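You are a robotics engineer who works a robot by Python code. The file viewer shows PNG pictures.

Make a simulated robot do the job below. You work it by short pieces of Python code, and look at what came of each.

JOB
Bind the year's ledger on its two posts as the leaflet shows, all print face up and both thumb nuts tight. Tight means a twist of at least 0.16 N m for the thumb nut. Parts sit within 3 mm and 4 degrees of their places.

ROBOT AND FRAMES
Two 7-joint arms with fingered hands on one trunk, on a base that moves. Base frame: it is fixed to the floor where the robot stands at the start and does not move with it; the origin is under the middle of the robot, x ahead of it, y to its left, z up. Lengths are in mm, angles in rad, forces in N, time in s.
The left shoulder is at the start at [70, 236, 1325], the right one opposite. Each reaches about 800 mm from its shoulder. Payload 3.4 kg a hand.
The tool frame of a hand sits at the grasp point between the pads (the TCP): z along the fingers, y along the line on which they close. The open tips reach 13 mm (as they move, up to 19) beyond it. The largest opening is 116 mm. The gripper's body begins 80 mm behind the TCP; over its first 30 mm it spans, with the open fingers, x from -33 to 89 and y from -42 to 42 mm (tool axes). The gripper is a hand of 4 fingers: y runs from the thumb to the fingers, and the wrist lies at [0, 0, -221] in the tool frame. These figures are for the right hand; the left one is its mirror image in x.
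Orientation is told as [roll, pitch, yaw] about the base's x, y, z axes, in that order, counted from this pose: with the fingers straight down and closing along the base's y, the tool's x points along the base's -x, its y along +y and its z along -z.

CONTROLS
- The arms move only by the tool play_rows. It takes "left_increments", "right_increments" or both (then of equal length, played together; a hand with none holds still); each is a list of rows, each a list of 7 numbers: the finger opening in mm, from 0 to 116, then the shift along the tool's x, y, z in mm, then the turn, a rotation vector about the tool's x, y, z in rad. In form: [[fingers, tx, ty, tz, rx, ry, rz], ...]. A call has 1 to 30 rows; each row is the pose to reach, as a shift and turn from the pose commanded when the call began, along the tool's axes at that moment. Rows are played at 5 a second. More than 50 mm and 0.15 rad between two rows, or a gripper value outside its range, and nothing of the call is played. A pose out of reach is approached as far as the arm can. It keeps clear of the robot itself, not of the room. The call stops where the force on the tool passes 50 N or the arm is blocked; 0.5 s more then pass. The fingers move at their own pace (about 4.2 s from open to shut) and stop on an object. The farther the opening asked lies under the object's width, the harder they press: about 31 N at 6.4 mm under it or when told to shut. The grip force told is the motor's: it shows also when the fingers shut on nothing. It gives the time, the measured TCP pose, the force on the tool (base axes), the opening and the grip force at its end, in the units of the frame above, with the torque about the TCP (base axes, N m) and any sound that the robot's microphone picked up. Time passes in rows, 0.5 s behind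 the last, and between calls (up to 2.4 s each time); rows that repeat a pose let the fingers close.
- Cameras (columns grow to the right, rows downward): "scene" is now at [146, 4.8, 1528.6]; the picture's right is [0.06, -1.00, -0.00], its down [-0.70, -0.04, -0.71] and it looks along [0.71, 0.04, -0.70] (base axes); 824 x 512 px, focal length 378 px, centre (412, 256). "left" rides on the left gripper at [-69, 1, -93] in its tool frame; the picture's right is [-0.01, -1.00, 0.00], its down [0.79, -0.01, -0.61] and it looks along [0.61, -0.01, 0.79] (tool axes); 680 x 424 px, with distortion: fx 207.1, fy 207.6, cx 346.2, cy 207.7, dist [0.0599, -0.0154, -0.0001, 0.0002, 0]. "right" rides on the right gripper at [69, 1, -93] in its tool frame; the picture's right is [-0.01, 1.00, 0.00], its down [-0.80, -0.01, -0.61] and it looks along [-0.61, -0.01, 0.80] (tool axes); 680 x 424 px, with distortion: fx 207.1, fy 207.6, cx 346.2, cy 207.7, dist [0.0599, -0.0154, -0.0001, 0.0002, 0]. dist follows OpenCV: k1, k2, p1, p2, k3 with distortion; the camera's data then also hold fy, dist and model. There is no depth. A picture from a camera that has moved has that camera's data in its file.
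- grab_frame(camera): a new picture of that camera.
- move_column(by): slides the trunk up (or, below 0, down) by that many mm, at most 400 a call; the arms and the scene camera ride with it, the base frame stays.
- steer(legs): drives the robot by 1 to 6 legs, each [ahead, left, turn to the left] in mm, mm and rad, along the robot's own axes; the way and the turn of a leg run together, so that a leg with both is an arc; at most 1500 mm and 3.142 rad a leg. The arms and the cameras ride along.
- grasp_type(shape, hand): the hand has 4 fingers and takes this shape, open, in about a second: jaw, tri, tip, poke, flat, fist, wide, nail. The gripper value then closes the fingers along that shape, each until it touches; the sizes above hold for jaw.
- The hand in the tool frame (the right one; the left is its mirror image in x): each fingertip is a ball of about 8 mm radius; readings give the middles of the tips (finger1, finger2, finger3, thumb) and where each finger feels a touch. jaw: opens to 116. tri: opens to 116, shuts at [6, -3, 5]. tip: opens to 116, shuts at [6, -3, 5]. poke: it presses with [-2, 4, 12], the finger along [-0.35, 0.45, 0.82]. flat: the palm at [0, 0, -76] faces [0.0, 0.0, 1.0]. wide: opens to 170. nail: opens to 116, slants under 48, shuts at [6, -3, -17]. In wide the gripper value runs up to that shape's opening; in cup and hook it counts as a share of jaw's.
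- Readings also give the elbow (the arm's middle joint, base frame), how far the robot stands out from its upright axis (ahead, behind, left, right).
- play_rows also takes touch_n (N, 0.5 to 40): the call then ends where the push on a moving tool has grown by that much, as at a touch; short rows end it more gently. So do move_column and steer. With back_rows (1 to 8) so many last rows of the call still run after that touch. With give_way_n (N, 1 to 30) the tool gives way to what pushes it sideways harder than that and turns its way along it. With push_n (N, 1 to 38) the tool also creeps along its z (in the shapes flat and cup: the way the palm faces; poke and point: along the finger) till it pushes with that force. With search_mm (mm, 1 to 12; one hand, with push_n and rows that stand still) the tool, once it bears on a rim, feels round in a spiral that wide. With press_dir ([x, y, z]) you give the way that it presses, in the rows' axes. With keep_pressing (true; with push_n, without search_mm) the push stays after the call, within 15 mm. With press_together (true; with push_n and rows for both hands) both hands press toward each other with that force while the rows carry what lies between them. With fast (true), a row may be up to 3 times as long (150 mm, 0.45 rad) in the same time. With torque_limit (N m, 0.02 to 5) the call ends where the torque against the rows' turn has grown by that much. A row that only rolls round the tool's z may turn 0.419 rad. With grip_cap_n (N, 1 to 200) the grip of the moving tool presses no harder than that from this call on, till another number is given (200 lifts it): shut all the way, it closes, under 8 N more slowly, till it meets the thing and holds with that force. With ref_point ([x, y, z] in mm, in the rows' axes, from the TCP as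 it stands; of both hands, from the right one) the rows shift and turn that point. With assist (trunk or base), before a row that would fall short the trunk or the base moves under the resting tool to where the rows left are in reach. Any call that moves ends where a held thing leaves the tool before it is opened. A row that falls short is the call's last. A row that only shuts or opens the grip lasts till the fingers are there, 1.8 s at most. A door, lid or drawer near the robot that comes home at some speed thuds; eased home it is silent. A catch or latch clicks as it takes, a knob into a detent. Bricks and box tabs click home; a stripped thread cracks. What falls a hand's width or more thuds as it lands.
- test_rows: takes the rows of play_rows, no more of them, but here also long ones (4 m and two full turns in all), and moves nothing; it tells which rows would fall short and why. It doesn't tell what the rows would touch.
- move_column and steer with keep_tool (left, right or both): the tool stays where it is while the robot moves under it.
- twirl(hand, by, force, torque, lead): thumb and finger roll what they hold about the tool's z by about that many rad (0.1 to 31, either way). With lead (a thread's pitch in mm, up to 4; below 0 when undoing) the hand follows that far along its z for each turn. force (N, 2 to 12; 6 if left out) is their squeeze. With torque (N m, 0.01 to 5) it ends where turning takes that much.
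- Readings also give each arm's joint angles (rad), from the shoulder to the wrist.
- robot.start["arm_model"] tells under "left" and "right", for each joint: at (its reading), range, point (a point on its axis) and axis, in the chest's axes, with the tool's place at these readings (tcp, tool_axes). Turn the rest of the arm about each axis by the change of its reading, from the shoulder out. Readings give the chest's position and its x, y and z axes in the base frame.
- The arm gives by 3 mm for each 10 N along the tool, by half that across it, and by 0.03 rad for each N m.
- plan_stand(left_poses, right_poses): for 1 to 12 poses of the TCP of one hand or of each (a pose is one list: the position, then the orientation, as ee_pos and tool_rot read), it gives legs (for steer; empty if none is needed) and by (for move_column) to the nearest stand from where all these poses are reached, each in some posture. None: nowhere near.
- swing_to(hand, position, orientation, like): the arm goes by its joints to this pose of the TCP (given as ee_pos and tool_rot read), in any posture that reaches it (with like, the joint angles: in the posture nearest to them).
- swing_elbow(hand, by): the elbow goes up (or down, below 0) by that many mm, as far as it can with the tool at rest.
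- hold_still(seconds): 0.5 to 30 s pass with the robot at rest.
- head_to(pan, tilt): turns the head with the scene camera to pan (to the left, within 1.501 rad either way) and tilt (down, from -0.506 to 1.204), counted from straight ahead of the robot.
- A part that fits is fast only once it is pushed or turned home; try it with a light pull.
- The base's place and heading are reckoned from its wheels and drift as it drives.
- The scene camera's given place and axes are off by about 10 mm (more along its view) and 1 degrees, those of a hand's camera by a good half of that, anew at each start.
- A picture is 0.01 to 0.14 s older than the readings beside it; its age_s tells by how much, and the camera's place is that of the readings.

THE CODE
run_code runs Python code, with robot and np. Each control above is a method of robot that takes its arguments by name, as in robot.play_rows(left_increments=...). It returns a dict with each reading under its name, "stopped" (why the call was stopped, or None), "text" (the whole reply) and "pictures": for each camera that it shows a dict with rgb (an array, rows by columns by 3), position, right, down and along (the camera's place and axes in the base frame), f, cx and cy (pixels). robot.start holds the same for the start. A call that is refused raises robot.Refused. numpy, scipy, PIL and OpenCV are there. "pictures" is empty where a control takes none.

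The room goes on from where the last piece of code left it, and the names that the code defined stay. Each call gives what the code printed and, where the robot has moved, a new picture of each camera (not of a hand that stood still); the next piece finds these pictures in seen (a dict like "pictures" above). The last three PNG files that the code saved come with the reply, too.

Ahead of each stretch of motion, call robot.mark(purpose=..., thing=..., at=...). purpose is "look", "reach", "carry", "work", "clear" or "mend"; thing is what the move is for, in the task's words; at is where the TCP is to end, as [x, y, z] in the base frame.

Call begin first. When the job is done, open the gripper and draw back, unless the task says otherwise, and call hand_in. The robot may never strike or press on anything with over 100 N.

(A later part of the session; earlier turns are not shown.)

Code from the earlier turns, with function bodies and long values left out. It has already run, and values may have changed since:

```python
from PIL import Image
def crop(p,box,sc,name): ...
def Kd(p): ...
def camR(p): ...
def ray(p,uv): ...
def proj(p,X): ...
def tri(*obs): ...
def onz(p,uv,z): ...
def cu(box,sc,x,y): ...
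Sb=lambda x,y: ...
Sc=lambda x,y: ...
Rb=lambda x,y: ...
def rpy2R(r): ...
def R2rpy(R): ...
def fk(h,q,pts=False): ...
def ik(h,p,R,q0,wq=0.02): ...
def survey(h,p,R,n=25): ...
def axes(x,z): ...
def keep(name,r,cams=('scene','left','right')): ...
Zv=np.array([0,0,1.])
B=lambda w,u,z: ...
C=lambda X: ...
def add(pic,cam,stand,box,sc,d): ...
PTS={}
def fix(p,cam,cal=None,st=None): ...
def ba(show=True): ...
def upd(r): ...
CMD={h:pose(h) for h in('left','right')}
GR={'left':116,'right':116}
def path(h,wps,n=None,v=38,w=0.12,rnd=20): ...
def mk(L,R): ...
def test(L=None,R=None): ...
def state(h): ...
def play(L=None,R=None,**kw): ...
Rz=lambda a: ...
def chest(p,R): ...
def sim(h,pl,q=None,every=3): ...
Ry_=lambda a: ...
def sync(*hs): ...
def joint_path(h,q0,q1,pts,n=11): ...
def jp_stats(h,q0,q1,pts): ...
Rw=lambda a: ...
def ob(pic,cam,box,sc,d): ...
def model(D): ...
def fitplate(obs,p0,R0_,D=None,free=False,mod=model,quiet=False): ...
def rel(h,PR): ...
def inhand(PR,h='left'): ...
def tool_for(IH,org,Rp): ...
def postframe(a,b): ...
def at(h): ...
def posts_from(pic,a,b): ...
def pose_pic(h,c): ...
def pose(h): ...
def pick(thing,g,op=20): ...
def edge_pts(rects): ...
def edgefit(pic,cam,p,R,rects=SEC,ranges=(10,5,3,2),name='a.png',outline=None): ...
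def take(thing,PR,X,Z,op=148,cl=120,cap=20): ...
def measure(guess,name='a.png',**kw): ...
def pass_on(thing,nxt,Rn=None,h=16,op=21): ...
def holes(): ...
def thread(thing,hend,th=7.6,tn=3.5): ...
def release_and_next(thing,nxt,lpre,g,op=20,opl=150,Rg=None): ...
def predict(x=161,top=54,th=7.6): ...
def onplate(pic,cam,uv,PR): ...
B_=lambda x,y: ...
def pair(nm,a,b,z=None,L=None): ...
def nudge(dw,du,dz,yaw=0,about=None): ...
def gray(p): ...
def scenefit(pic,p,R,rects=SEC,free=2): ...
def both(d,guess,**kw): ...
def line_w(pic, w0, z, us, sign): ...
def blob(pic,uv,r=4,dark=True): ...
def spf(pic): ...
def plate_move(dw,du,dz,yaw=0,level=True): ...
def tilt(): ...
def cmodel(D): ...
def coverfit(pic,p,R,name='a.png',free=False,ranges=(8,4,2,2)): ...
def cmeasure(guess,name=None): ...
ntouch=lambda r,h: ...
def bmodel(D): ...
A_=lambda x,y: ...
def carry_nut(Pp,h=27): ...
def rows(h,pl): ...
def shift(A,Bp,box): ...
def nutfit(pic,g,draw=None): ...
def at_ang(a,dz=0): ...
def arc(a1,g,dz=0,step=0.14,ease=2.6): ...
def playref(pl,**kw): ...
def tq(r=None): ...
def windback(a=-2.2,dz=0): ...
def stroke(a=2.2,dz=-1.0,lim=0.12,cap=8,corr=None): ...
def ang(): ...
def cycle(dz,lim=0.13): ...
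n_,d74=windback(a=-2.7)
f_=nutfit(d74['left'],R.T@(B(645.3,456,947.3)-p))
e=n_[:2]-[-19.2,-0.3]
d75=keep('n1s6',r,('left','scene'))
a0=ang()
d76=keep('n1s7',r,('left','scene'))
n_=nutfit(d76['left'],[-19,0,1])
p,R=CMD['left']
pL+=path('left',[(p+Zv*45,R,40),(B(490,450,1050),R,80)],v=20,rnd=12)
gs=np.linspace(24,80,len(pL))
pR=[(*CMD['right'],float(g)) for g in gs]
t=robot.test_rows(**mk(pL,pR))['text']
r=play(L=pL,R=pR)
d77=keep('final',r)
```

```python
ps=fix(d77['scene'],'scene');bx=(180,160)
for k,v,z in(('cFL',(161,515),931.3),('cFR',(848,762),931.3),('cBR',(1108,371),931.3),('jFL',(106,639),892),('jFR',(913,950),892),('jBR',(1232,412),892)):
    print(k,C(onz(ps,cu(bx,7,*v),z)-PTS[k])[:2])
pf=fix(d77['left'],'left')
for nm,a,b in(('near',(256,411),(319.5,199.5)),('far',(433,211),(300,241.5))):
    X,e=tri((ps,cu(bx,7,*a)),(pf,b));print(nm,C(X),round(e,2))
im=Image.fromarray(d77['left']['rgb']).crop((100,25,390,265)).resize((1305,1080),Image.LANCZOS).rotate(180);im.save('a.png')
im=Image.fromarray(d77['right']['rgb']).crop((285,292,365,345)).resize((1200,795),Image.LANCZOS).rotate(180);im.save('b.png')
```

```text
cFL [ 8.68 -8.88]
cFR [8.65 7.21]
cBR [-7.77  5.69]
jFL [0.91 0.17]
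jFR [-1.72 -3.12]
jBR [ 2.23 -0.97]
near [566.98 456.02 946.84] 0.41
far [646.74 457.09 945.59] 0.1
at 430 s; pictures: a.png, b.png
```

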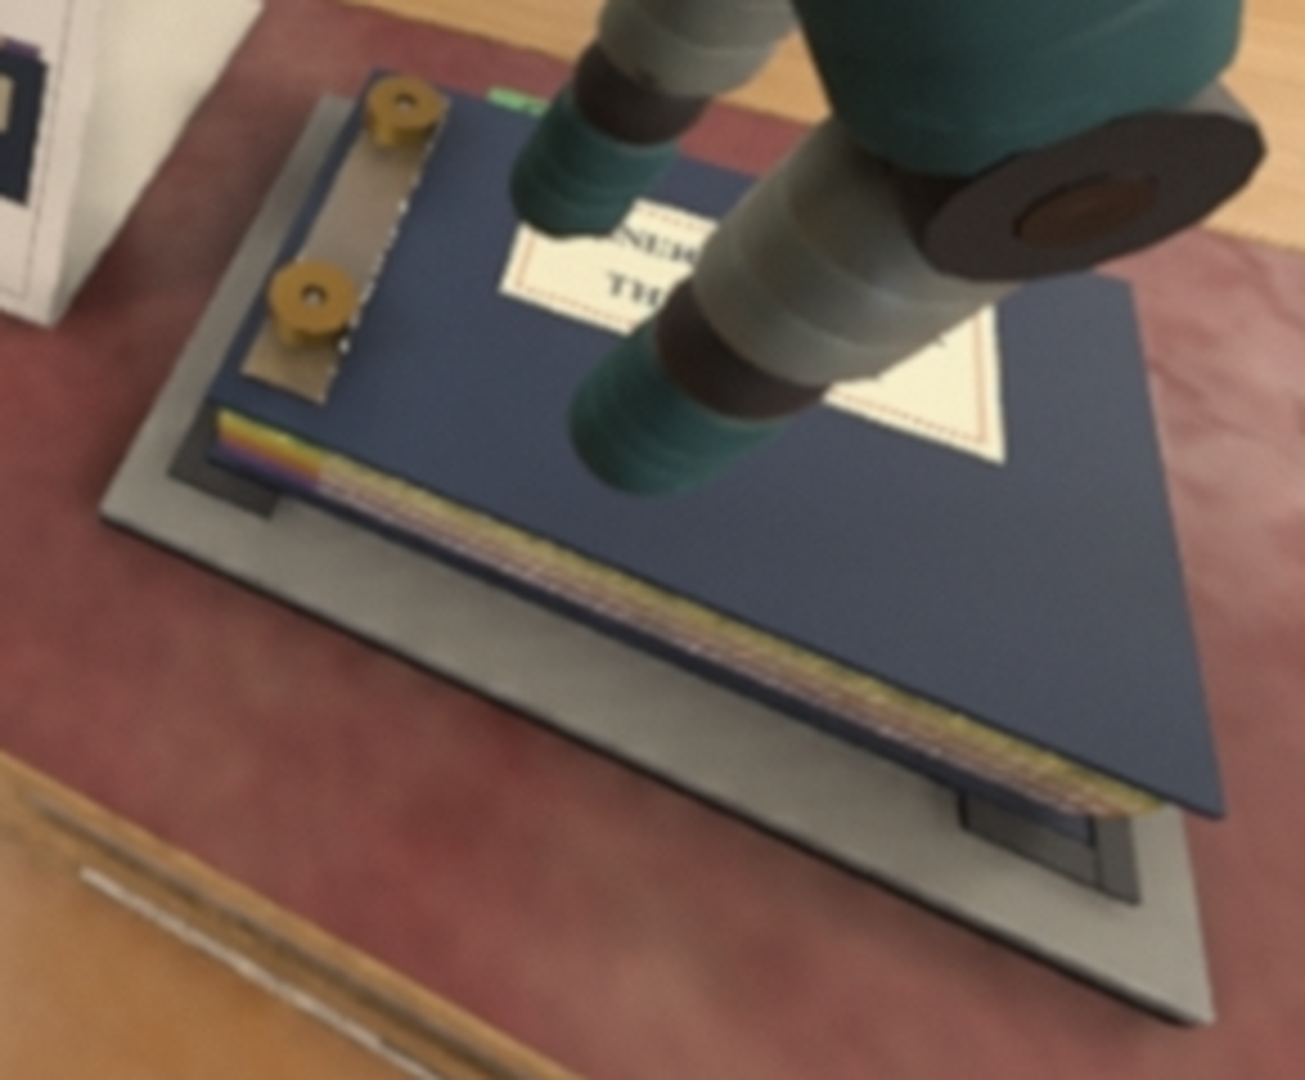

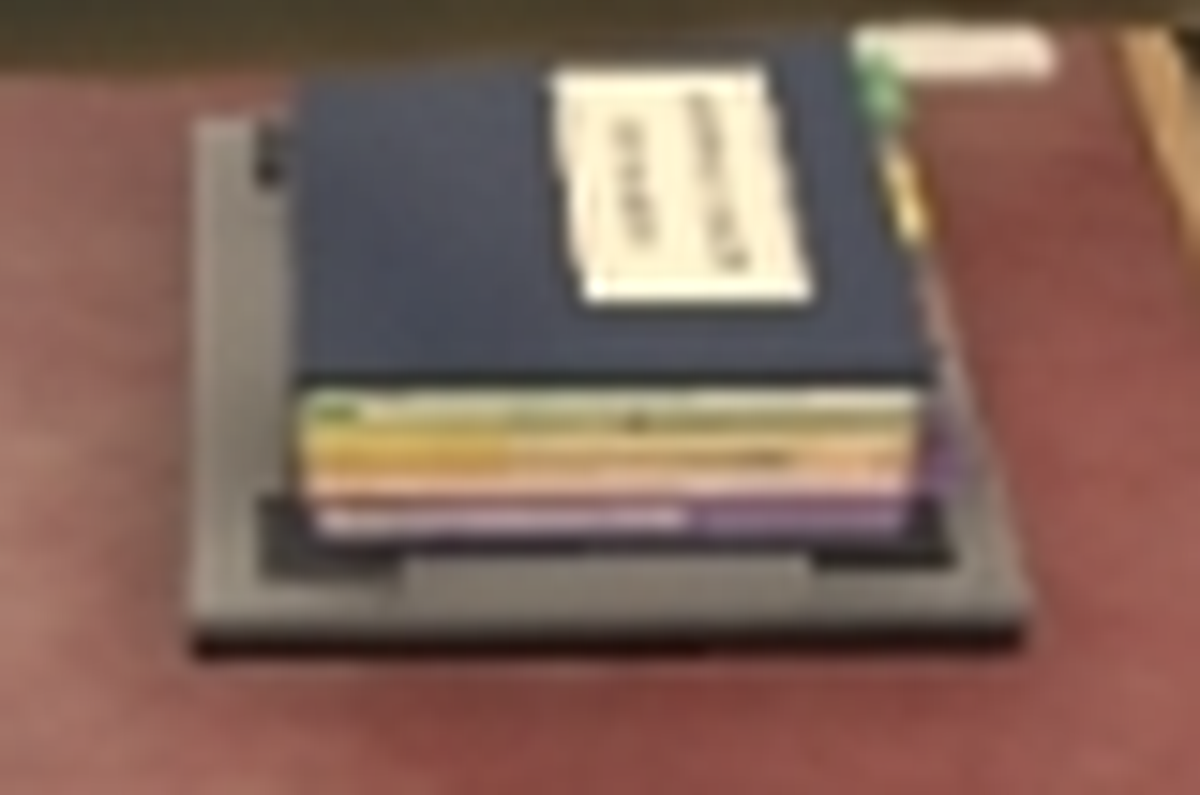

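Request:
hand_in()

```text
Handed in.
```

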